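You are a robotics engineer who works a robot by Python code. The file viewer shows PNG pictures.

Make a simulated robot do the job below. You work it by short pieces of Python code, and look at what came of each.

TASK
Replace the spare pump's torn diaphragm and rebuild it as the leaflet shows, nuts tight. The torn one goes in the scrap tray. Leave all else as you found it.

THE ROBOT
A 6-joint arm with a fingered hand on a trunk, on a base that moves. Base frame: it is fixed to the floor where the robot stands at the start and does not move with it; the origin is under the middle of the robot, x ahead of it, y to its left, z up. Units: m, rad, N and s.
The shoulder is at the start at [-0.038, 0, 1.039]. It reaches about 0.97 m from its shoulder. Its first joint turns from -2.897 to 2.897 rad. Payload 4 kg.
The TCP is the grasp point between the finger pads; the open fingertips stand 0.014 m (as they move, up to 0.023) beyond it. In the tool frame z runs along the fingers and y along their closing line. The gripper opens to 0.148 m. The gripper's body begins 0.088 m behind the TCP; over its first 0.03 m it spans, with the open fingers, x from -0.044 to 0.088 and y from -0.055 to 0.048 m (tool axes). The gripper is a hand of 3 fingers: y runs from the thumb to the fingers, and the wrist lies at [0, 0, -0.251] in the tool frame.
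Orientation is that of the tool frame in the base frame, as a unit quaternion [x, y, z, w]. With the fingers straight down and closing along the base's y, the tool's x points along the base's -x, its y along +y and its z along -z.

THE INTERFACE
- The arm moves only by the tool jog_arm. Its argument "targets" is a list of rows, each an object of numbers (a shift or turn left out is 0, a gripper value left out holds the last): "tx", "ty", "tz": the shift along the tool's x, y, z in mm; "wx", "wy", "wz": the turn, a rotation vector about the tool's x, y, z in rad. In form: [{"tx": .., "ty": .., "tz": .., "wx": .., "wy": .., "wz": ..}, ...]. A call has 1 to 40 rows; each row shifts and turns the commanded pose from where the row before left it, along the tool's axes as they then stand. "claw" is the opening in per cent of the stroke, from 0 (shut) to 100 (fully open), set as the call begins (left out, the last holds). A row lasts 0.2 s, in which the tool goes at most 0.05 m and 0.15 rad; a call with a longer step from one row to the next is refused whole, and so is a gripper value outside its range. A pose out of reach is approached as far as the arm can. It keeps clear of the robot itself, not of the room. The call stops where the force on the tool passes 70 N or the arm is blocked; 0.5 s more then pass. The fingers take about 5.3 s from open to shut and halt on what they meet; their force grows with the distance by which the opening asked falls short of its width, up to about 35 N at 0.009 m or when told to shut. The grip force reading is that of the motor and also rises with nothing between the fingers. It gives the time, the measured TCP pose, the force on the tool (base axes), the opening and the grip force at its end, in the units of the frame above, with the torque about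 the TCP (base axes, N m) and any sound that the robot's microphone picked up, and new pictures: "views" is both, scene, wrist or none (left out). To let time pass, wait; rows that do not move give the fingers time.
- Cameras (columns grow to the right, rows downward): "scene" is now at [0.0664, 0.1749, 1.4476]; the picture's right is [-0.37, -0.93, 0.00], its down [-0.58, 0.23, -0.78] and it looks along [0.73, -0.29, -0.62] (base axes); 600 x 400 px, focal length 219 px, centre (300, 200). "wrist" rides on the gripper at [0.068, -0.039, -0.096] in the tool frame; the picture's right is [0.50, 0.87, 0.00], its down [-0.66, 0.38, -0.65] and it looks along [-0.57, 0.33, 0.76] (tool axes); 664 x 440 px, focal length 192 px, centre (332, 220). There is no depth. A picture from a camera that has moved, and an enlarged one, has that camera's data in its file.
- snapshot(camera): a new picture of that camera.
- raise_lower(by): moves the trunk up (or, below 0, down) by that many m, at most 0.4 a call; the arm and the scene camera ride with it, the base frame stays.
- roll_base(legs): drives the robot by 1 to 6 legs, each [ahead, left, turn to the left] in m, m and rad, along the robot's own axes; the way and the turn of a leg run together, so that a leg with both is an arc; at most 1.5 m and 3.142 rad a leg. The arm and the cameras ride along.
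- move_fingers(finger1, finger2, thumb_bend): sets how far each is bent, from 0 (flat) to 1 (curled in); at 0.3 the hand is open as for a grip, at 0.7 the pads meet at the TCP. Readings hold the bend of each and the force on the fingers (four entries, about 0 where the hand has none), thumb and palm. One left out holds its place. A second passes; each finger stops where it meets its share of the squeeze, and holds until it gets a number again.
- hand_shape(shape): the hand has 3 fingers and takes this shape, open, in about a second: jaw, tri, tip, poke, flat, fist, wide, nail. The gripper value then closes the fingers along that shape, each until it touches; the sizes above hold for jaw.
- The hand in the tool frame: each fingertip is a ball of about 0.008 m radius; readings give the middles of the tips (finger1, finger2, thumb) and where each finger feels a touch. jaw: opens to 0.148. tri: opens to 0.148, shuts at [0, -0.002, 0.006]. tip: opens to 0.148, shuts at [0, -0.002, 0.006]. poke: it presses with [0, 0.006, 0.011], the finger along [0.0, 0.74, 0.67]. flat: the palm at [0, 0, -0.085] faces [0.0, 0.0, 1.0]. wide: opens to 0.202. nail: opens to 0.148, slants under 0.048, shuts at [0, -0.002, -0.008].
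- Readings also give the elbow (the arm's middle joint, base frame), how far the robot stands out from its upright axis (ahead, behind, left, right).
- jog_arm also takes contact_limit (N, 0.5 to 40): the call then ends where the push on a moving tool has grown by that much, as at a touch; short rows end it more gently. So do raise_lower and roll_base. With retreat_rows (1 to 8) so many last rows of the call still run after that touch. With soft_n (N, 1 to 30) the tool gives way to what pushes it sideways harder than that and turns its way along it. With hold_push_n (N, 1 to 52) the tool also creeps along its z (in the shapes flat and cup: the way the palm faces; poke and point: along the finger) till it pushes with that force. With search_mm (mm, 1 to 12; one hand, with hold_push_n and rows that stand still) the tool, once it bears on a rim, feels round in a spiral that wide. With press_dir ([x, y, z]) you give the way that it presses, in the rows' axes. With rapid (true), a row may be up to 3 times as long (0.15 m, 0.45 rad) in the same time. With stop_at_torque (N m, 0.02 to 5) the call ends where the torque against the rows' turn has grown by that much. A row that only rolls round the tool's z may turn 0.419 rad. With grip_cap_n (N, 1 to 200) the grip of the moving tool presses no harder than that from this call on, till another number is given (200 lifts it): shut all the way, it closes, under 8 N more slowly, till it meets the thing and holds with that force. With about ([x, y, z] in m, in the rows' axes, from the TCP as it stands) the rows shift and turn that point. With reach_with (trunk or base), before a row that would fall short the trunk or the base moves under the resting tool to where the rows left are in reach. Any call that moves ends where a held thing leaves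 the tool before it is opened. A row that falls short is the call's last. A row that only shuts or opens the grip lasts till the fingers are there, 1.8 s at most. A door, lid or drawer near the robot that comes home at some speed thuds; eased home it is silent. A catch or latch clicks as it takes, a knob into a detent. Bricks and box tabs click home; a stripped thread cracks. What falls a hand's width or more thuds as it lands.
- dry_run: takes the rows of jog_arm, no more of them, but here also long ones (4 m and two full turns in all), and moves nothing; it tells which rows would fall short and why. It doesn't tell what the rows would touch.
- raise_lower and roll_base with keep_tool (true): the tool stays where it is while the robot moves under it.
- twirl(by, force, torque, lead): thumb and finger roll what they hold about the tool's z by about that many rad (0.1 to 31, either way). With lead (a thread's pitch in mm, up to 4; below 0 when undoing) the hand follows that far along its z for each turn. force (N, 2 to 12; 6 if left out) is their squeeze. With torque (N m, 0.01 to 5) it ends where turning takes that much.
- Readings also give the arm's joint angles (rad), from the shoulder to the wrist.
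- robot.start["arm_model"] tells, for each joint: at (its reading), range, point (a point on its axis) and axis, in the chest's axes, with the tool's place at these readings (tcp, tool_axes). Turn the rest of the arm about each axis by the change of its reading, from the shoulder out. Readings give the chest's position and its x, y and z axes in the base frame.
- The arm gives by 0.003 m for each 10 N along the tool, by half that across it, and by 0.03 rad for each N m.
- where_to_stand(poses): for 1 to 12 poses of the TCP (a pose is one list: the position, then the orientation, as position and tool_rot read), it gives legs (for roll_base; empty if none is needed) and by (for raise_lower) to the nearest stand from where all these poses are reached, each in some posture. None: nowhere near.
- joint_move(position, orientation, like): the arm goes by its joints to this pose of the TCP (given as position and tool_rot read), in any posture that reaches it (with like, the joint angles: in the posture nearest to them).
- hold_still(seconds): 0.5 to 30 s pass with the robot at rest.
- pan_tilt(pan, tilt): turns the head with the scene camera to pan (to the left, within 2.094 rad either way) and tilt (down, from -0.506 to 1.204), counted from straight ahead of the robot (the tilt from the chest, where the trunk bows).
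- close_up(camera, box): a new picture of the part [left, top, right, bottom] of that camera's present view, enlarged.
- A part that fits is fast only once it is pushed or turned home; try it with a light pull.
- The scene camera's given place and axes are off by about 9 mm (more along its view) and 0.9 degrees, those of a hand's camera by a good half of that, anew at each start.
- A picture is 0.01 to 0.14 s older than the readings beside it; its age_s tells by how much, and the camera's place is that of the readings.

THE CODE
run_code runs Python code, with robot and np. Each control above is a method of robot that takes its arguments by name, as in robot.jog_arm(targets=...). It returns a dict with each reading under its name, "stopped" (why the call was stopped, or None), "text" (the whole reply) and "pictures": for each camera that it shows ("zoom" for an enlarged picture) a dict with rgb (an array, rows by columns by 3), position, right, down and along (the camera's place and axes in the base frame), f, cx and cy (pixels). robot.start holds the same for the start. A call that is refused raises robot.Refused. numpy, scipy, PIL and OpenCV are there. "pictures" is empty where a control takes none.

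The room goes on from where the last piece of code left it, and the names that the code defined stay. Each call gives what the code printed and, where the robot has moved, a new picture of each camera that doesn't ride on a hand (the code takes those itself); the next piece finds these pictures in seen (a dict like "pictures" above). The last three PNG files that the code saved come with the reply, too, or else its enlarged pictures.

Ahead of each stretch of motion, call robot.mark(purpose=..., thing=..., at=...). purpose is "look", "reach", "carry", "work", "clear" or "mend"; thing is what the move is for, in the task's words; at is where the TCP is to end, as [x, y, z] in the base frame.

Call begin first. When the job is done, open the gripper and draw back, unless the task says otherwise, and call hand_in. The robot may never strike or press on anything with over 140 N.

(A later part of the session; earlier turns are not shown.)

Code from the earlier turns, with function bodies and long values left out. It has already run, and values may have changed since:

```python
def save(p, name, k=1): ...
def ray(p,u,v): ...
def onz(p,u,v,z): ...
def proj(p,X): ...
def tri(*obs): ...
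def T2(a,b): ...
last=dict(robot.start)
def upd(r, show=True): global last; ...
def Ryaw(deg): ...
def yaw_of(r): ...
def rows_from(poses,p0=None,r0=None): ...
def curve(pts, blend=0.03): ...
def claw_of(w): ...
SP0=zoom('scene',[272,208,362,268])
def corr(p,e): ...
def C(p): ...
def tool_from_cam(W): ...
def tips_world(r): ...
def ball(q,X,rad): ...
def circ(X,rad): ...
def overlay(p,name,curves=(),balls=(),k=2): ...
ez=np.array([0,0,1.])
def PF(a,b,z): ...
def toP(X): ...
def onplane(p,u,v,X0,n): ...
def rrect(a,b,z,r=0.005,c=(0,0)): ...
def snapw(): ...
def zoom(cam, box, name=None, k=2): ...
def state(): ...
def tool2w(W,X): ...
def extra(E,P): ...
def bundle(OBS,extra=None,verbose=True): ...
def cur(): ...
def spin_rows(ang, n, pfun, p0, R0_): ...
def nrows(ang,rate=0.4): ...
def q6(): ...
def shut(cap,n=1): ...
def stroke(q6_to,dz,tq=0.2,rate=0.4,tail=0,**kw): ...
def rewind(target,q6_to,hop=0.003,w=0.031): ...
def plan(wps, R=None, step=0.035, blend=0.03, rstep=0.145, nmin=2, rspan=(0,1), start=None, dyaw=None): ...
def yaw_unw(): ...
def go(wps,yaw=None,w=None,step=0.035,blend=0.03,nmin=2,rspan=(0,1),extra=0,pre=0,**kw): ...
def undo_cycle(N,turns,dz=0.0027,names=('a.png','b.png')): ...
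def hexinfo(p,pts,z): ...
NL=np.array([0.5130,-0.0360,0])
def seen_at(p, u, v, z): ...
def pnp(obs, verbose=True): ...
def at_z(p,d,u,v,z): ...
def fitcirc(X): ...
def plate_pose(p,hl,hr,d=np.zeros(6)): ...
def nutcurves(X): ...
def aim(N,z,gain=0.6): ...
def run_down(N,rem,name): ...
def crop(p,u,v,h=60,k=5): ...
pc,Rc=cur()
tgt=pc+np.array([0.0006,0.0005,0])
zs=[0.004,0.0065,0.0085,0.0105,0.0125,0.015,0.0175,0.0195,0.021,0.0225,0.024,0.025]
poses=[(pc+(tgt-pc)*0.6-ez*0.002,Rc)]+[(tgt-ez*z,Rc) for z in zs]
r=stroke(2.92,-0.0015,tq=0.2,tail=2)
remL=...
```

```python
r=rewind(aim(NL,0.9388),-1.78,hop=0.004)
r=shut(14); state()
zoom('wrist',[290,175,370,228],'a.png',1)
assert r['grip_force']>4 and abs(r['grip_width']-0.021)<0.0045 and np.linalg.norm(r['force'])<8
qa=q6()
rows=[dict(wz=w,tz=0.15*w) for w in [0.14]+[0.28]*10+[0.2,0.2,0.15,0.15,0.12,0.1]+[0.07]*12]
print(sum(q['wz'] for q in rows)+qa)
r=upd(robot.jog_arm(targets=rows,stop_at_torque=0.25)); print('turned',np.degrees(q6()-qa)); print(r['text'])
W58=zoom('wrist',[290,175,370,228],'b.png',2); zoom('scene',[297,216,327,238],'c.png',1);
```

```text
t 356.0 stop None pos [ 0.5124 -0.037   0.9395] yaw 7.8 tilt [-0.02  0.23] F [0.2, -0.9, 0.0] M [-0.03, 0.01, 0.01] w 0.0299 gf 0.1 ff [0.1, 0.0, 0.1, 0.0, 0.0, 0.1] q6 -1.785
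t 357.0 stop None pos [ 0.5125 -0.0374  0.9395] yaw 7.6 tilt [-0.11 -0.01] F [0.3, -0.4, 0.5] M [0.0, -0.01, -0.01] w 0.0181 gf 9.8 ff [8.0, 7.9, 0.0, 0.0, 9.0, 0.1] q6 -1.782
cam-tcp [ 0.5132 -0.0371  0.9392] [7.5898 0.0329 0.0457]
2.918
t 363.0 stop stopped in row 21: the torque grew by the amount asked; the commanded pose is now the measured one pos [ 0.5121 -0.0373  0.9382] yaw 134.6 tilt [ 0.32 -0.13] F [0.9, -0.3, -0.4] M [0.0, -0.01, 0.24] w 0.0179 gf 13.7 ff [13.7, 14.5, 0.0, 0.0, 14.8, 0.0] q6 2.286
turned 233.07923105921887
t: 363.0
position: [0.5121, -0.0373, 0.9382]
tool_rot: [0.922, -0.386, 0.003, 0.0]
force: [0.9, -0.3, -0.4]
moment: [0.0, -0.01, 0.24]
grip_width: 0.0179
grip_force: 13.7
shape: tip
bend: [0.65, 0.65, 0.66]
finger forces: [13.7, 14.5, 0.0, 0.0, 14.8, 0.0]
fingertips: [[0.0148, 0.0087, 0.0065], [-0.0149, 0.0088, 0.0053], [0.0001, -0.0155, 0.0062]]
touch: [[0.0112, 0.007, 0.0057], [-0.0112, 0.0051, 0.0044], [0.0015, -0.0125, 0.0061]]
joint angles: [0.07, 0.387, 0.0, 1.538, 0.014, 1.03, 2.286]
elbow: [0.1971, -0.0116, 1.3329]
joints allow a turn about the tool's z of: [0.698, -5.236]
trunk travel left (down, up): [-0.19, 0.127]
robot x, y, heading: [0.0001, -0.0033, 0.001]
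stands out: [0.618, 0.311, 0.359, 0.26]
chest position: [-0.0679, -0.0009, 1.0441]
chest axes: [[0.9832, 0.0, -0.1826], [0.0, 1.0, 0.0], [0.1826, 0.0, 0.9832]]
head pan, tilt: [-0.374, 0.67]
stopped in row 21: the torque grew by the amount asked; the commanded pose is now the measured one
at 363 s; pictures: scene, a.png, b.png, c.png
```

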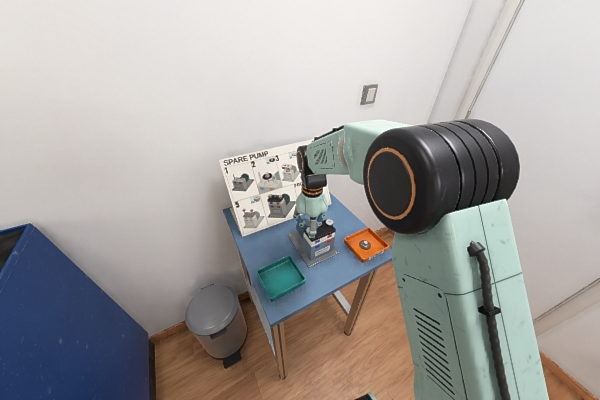

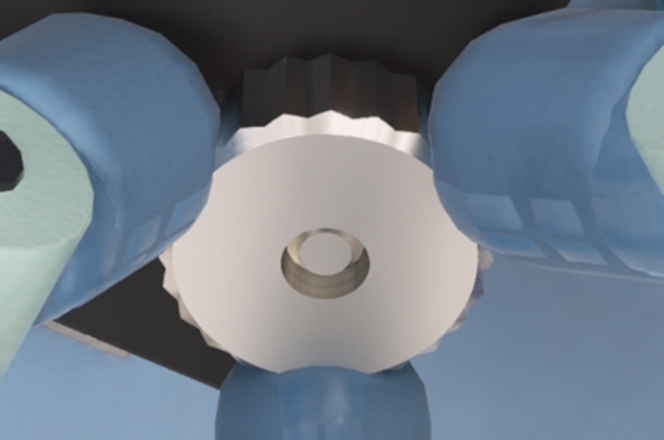

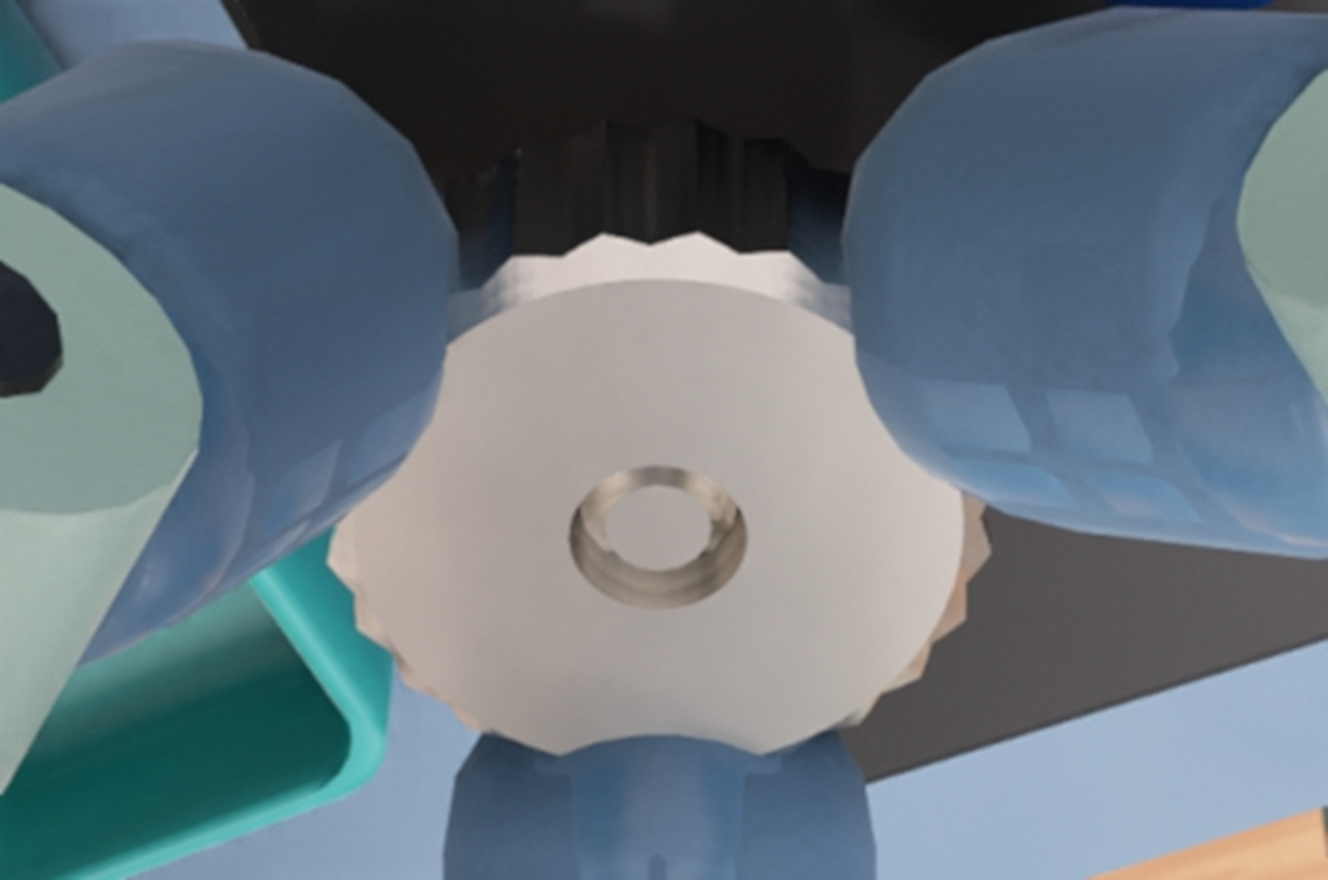

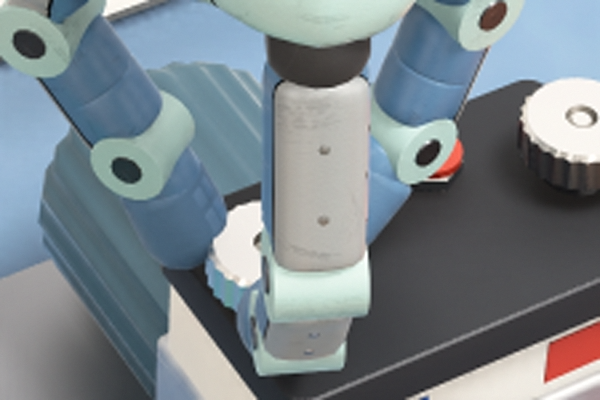

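```python
robot.mark(purpose='clear',thing='left nut',at=[0.37,-0.22,1.04])
r=upd(robot.jog_arm(targets=[dict(tx=0.),dict(tz=-3.),dict(tz=-7.)],claw=claw_of(0.030)))
p,_=cur()
r=go([[p[0],p[1],1.04],[0.37,-0.22,1.04]],None,w=0.148,blend=0.06,step=0.024)
print(r['text'])
F1=zoom('scene',[272,208,362,268],'a.png'); save(SP0,'b.png',2); zoom('scene',[210,130,420,330],'c.png');
```

```text
t 364.7 stop None pos [ 0.5125 -0.0344  0.9487] yaw 134.1 tilt [ 0.11 -0.04] F [0.2, -0.2, 0.7] M [-0.03, -0.01, 0.0] w 0.0296 gf 0.0 ff [0.0, 0.0, 0.1, 0.0, 0.0, 0.0] q6 2.295
t 368.8 stop None pos [ 0.3717 -0.2211  1.0386] yaw 134.1 tilt [0.15 0.06] F [0.2, 0.3, 0.2] M [-0.02, -0.04, -0.01] w 0.1476 gf 0.1 ff [0.1, 0.0, 0.0, 0.0, 0.0, 0.0] q6 1.778
t: 368.8
position: [0.3717, -0.2211, 1.0386]
tool_rot: [0.921, -0.39, 0.001, -0.001]
force: [0.2, 0.3, 0.2]
moment: [-0.02, -0.04, -0.01]
grip_width: 0.1476
grip_force: 0.1
shape: tip
bend: [0.3, 0.3, 0.3]
finger forces: [0.1, 0.0, 0.0, 0.0, 0.0, 0.0]
fingertips: [[0.071, 0.0403, 0.0062], [-0.0707, 0.0414, 0.0051], [0.0001, -0.0812, 0.0056]]
joint angles: [0.557, 0.096, 0.0, 1.721, 0.108, 1.166, 1.778]
elbow: [0.0902, -0.0349, 1.389]
joints allow a turn about the tool's z of: [1.222, -4.712]
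trunk travel left (down, up): [-0.19, 0.127]
robot x, y, heading: [0.0001, -0.0033, 0.001]
stands out: [0.476, 0.311, 0.359, 0.311]
chest position: [-0.0679, -0.0009, 1.0441]
chest axes: [[0.9832, 0.0, -0.1826], [0.0, 1.0, 0.0], [0.1826, 0.0, 0.9832]]
head pan, tilt: [-0.374, 0.67]
at 369 s; pictures: scene, a.png, b.png, c.png
```

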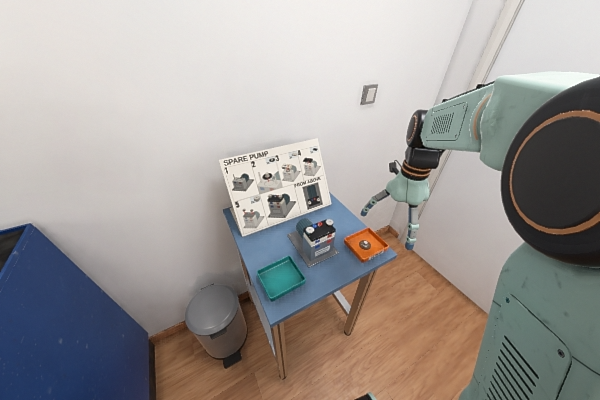

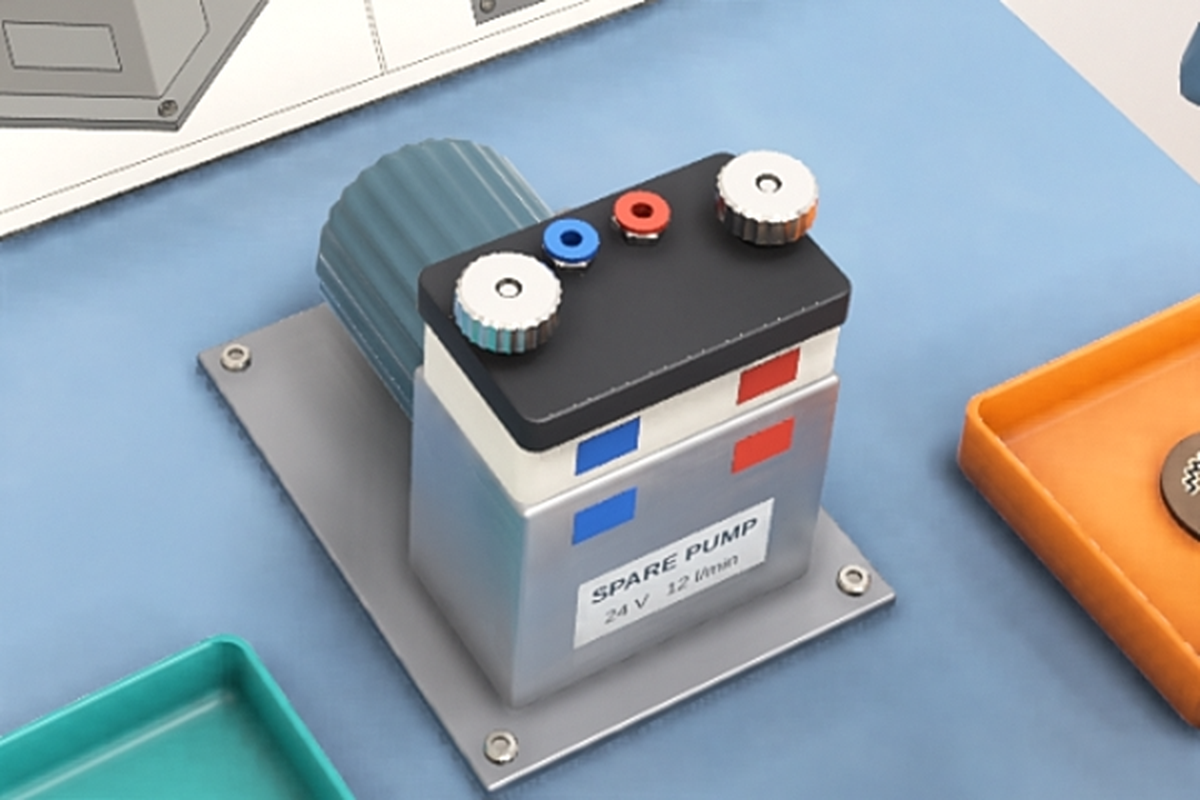

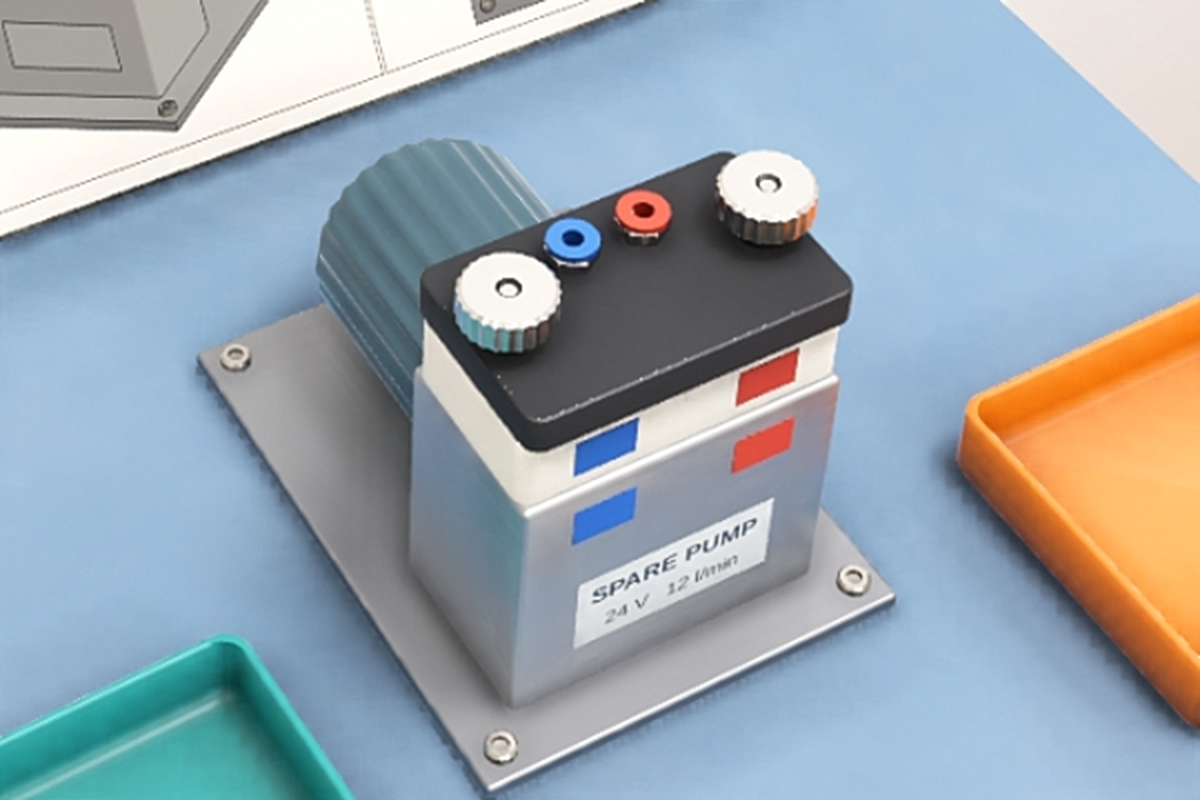

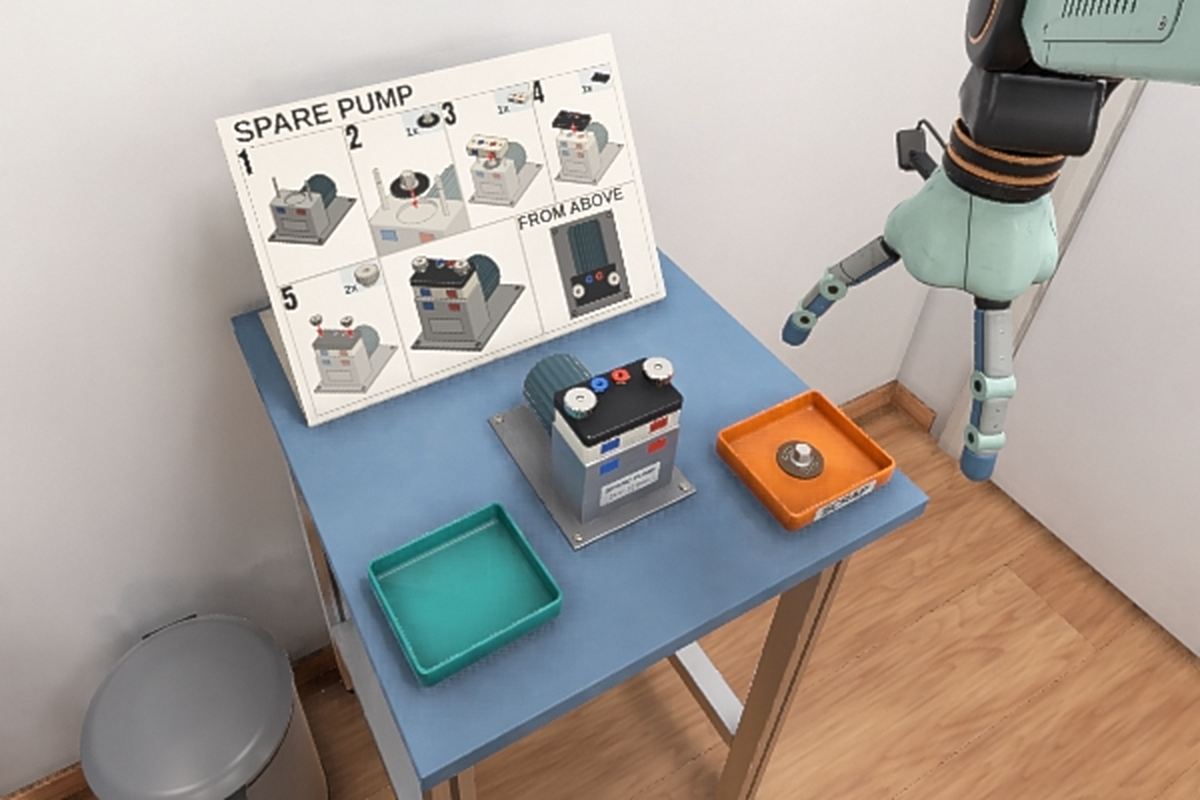

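Request:
hand_in()

```text
Handed in.
```

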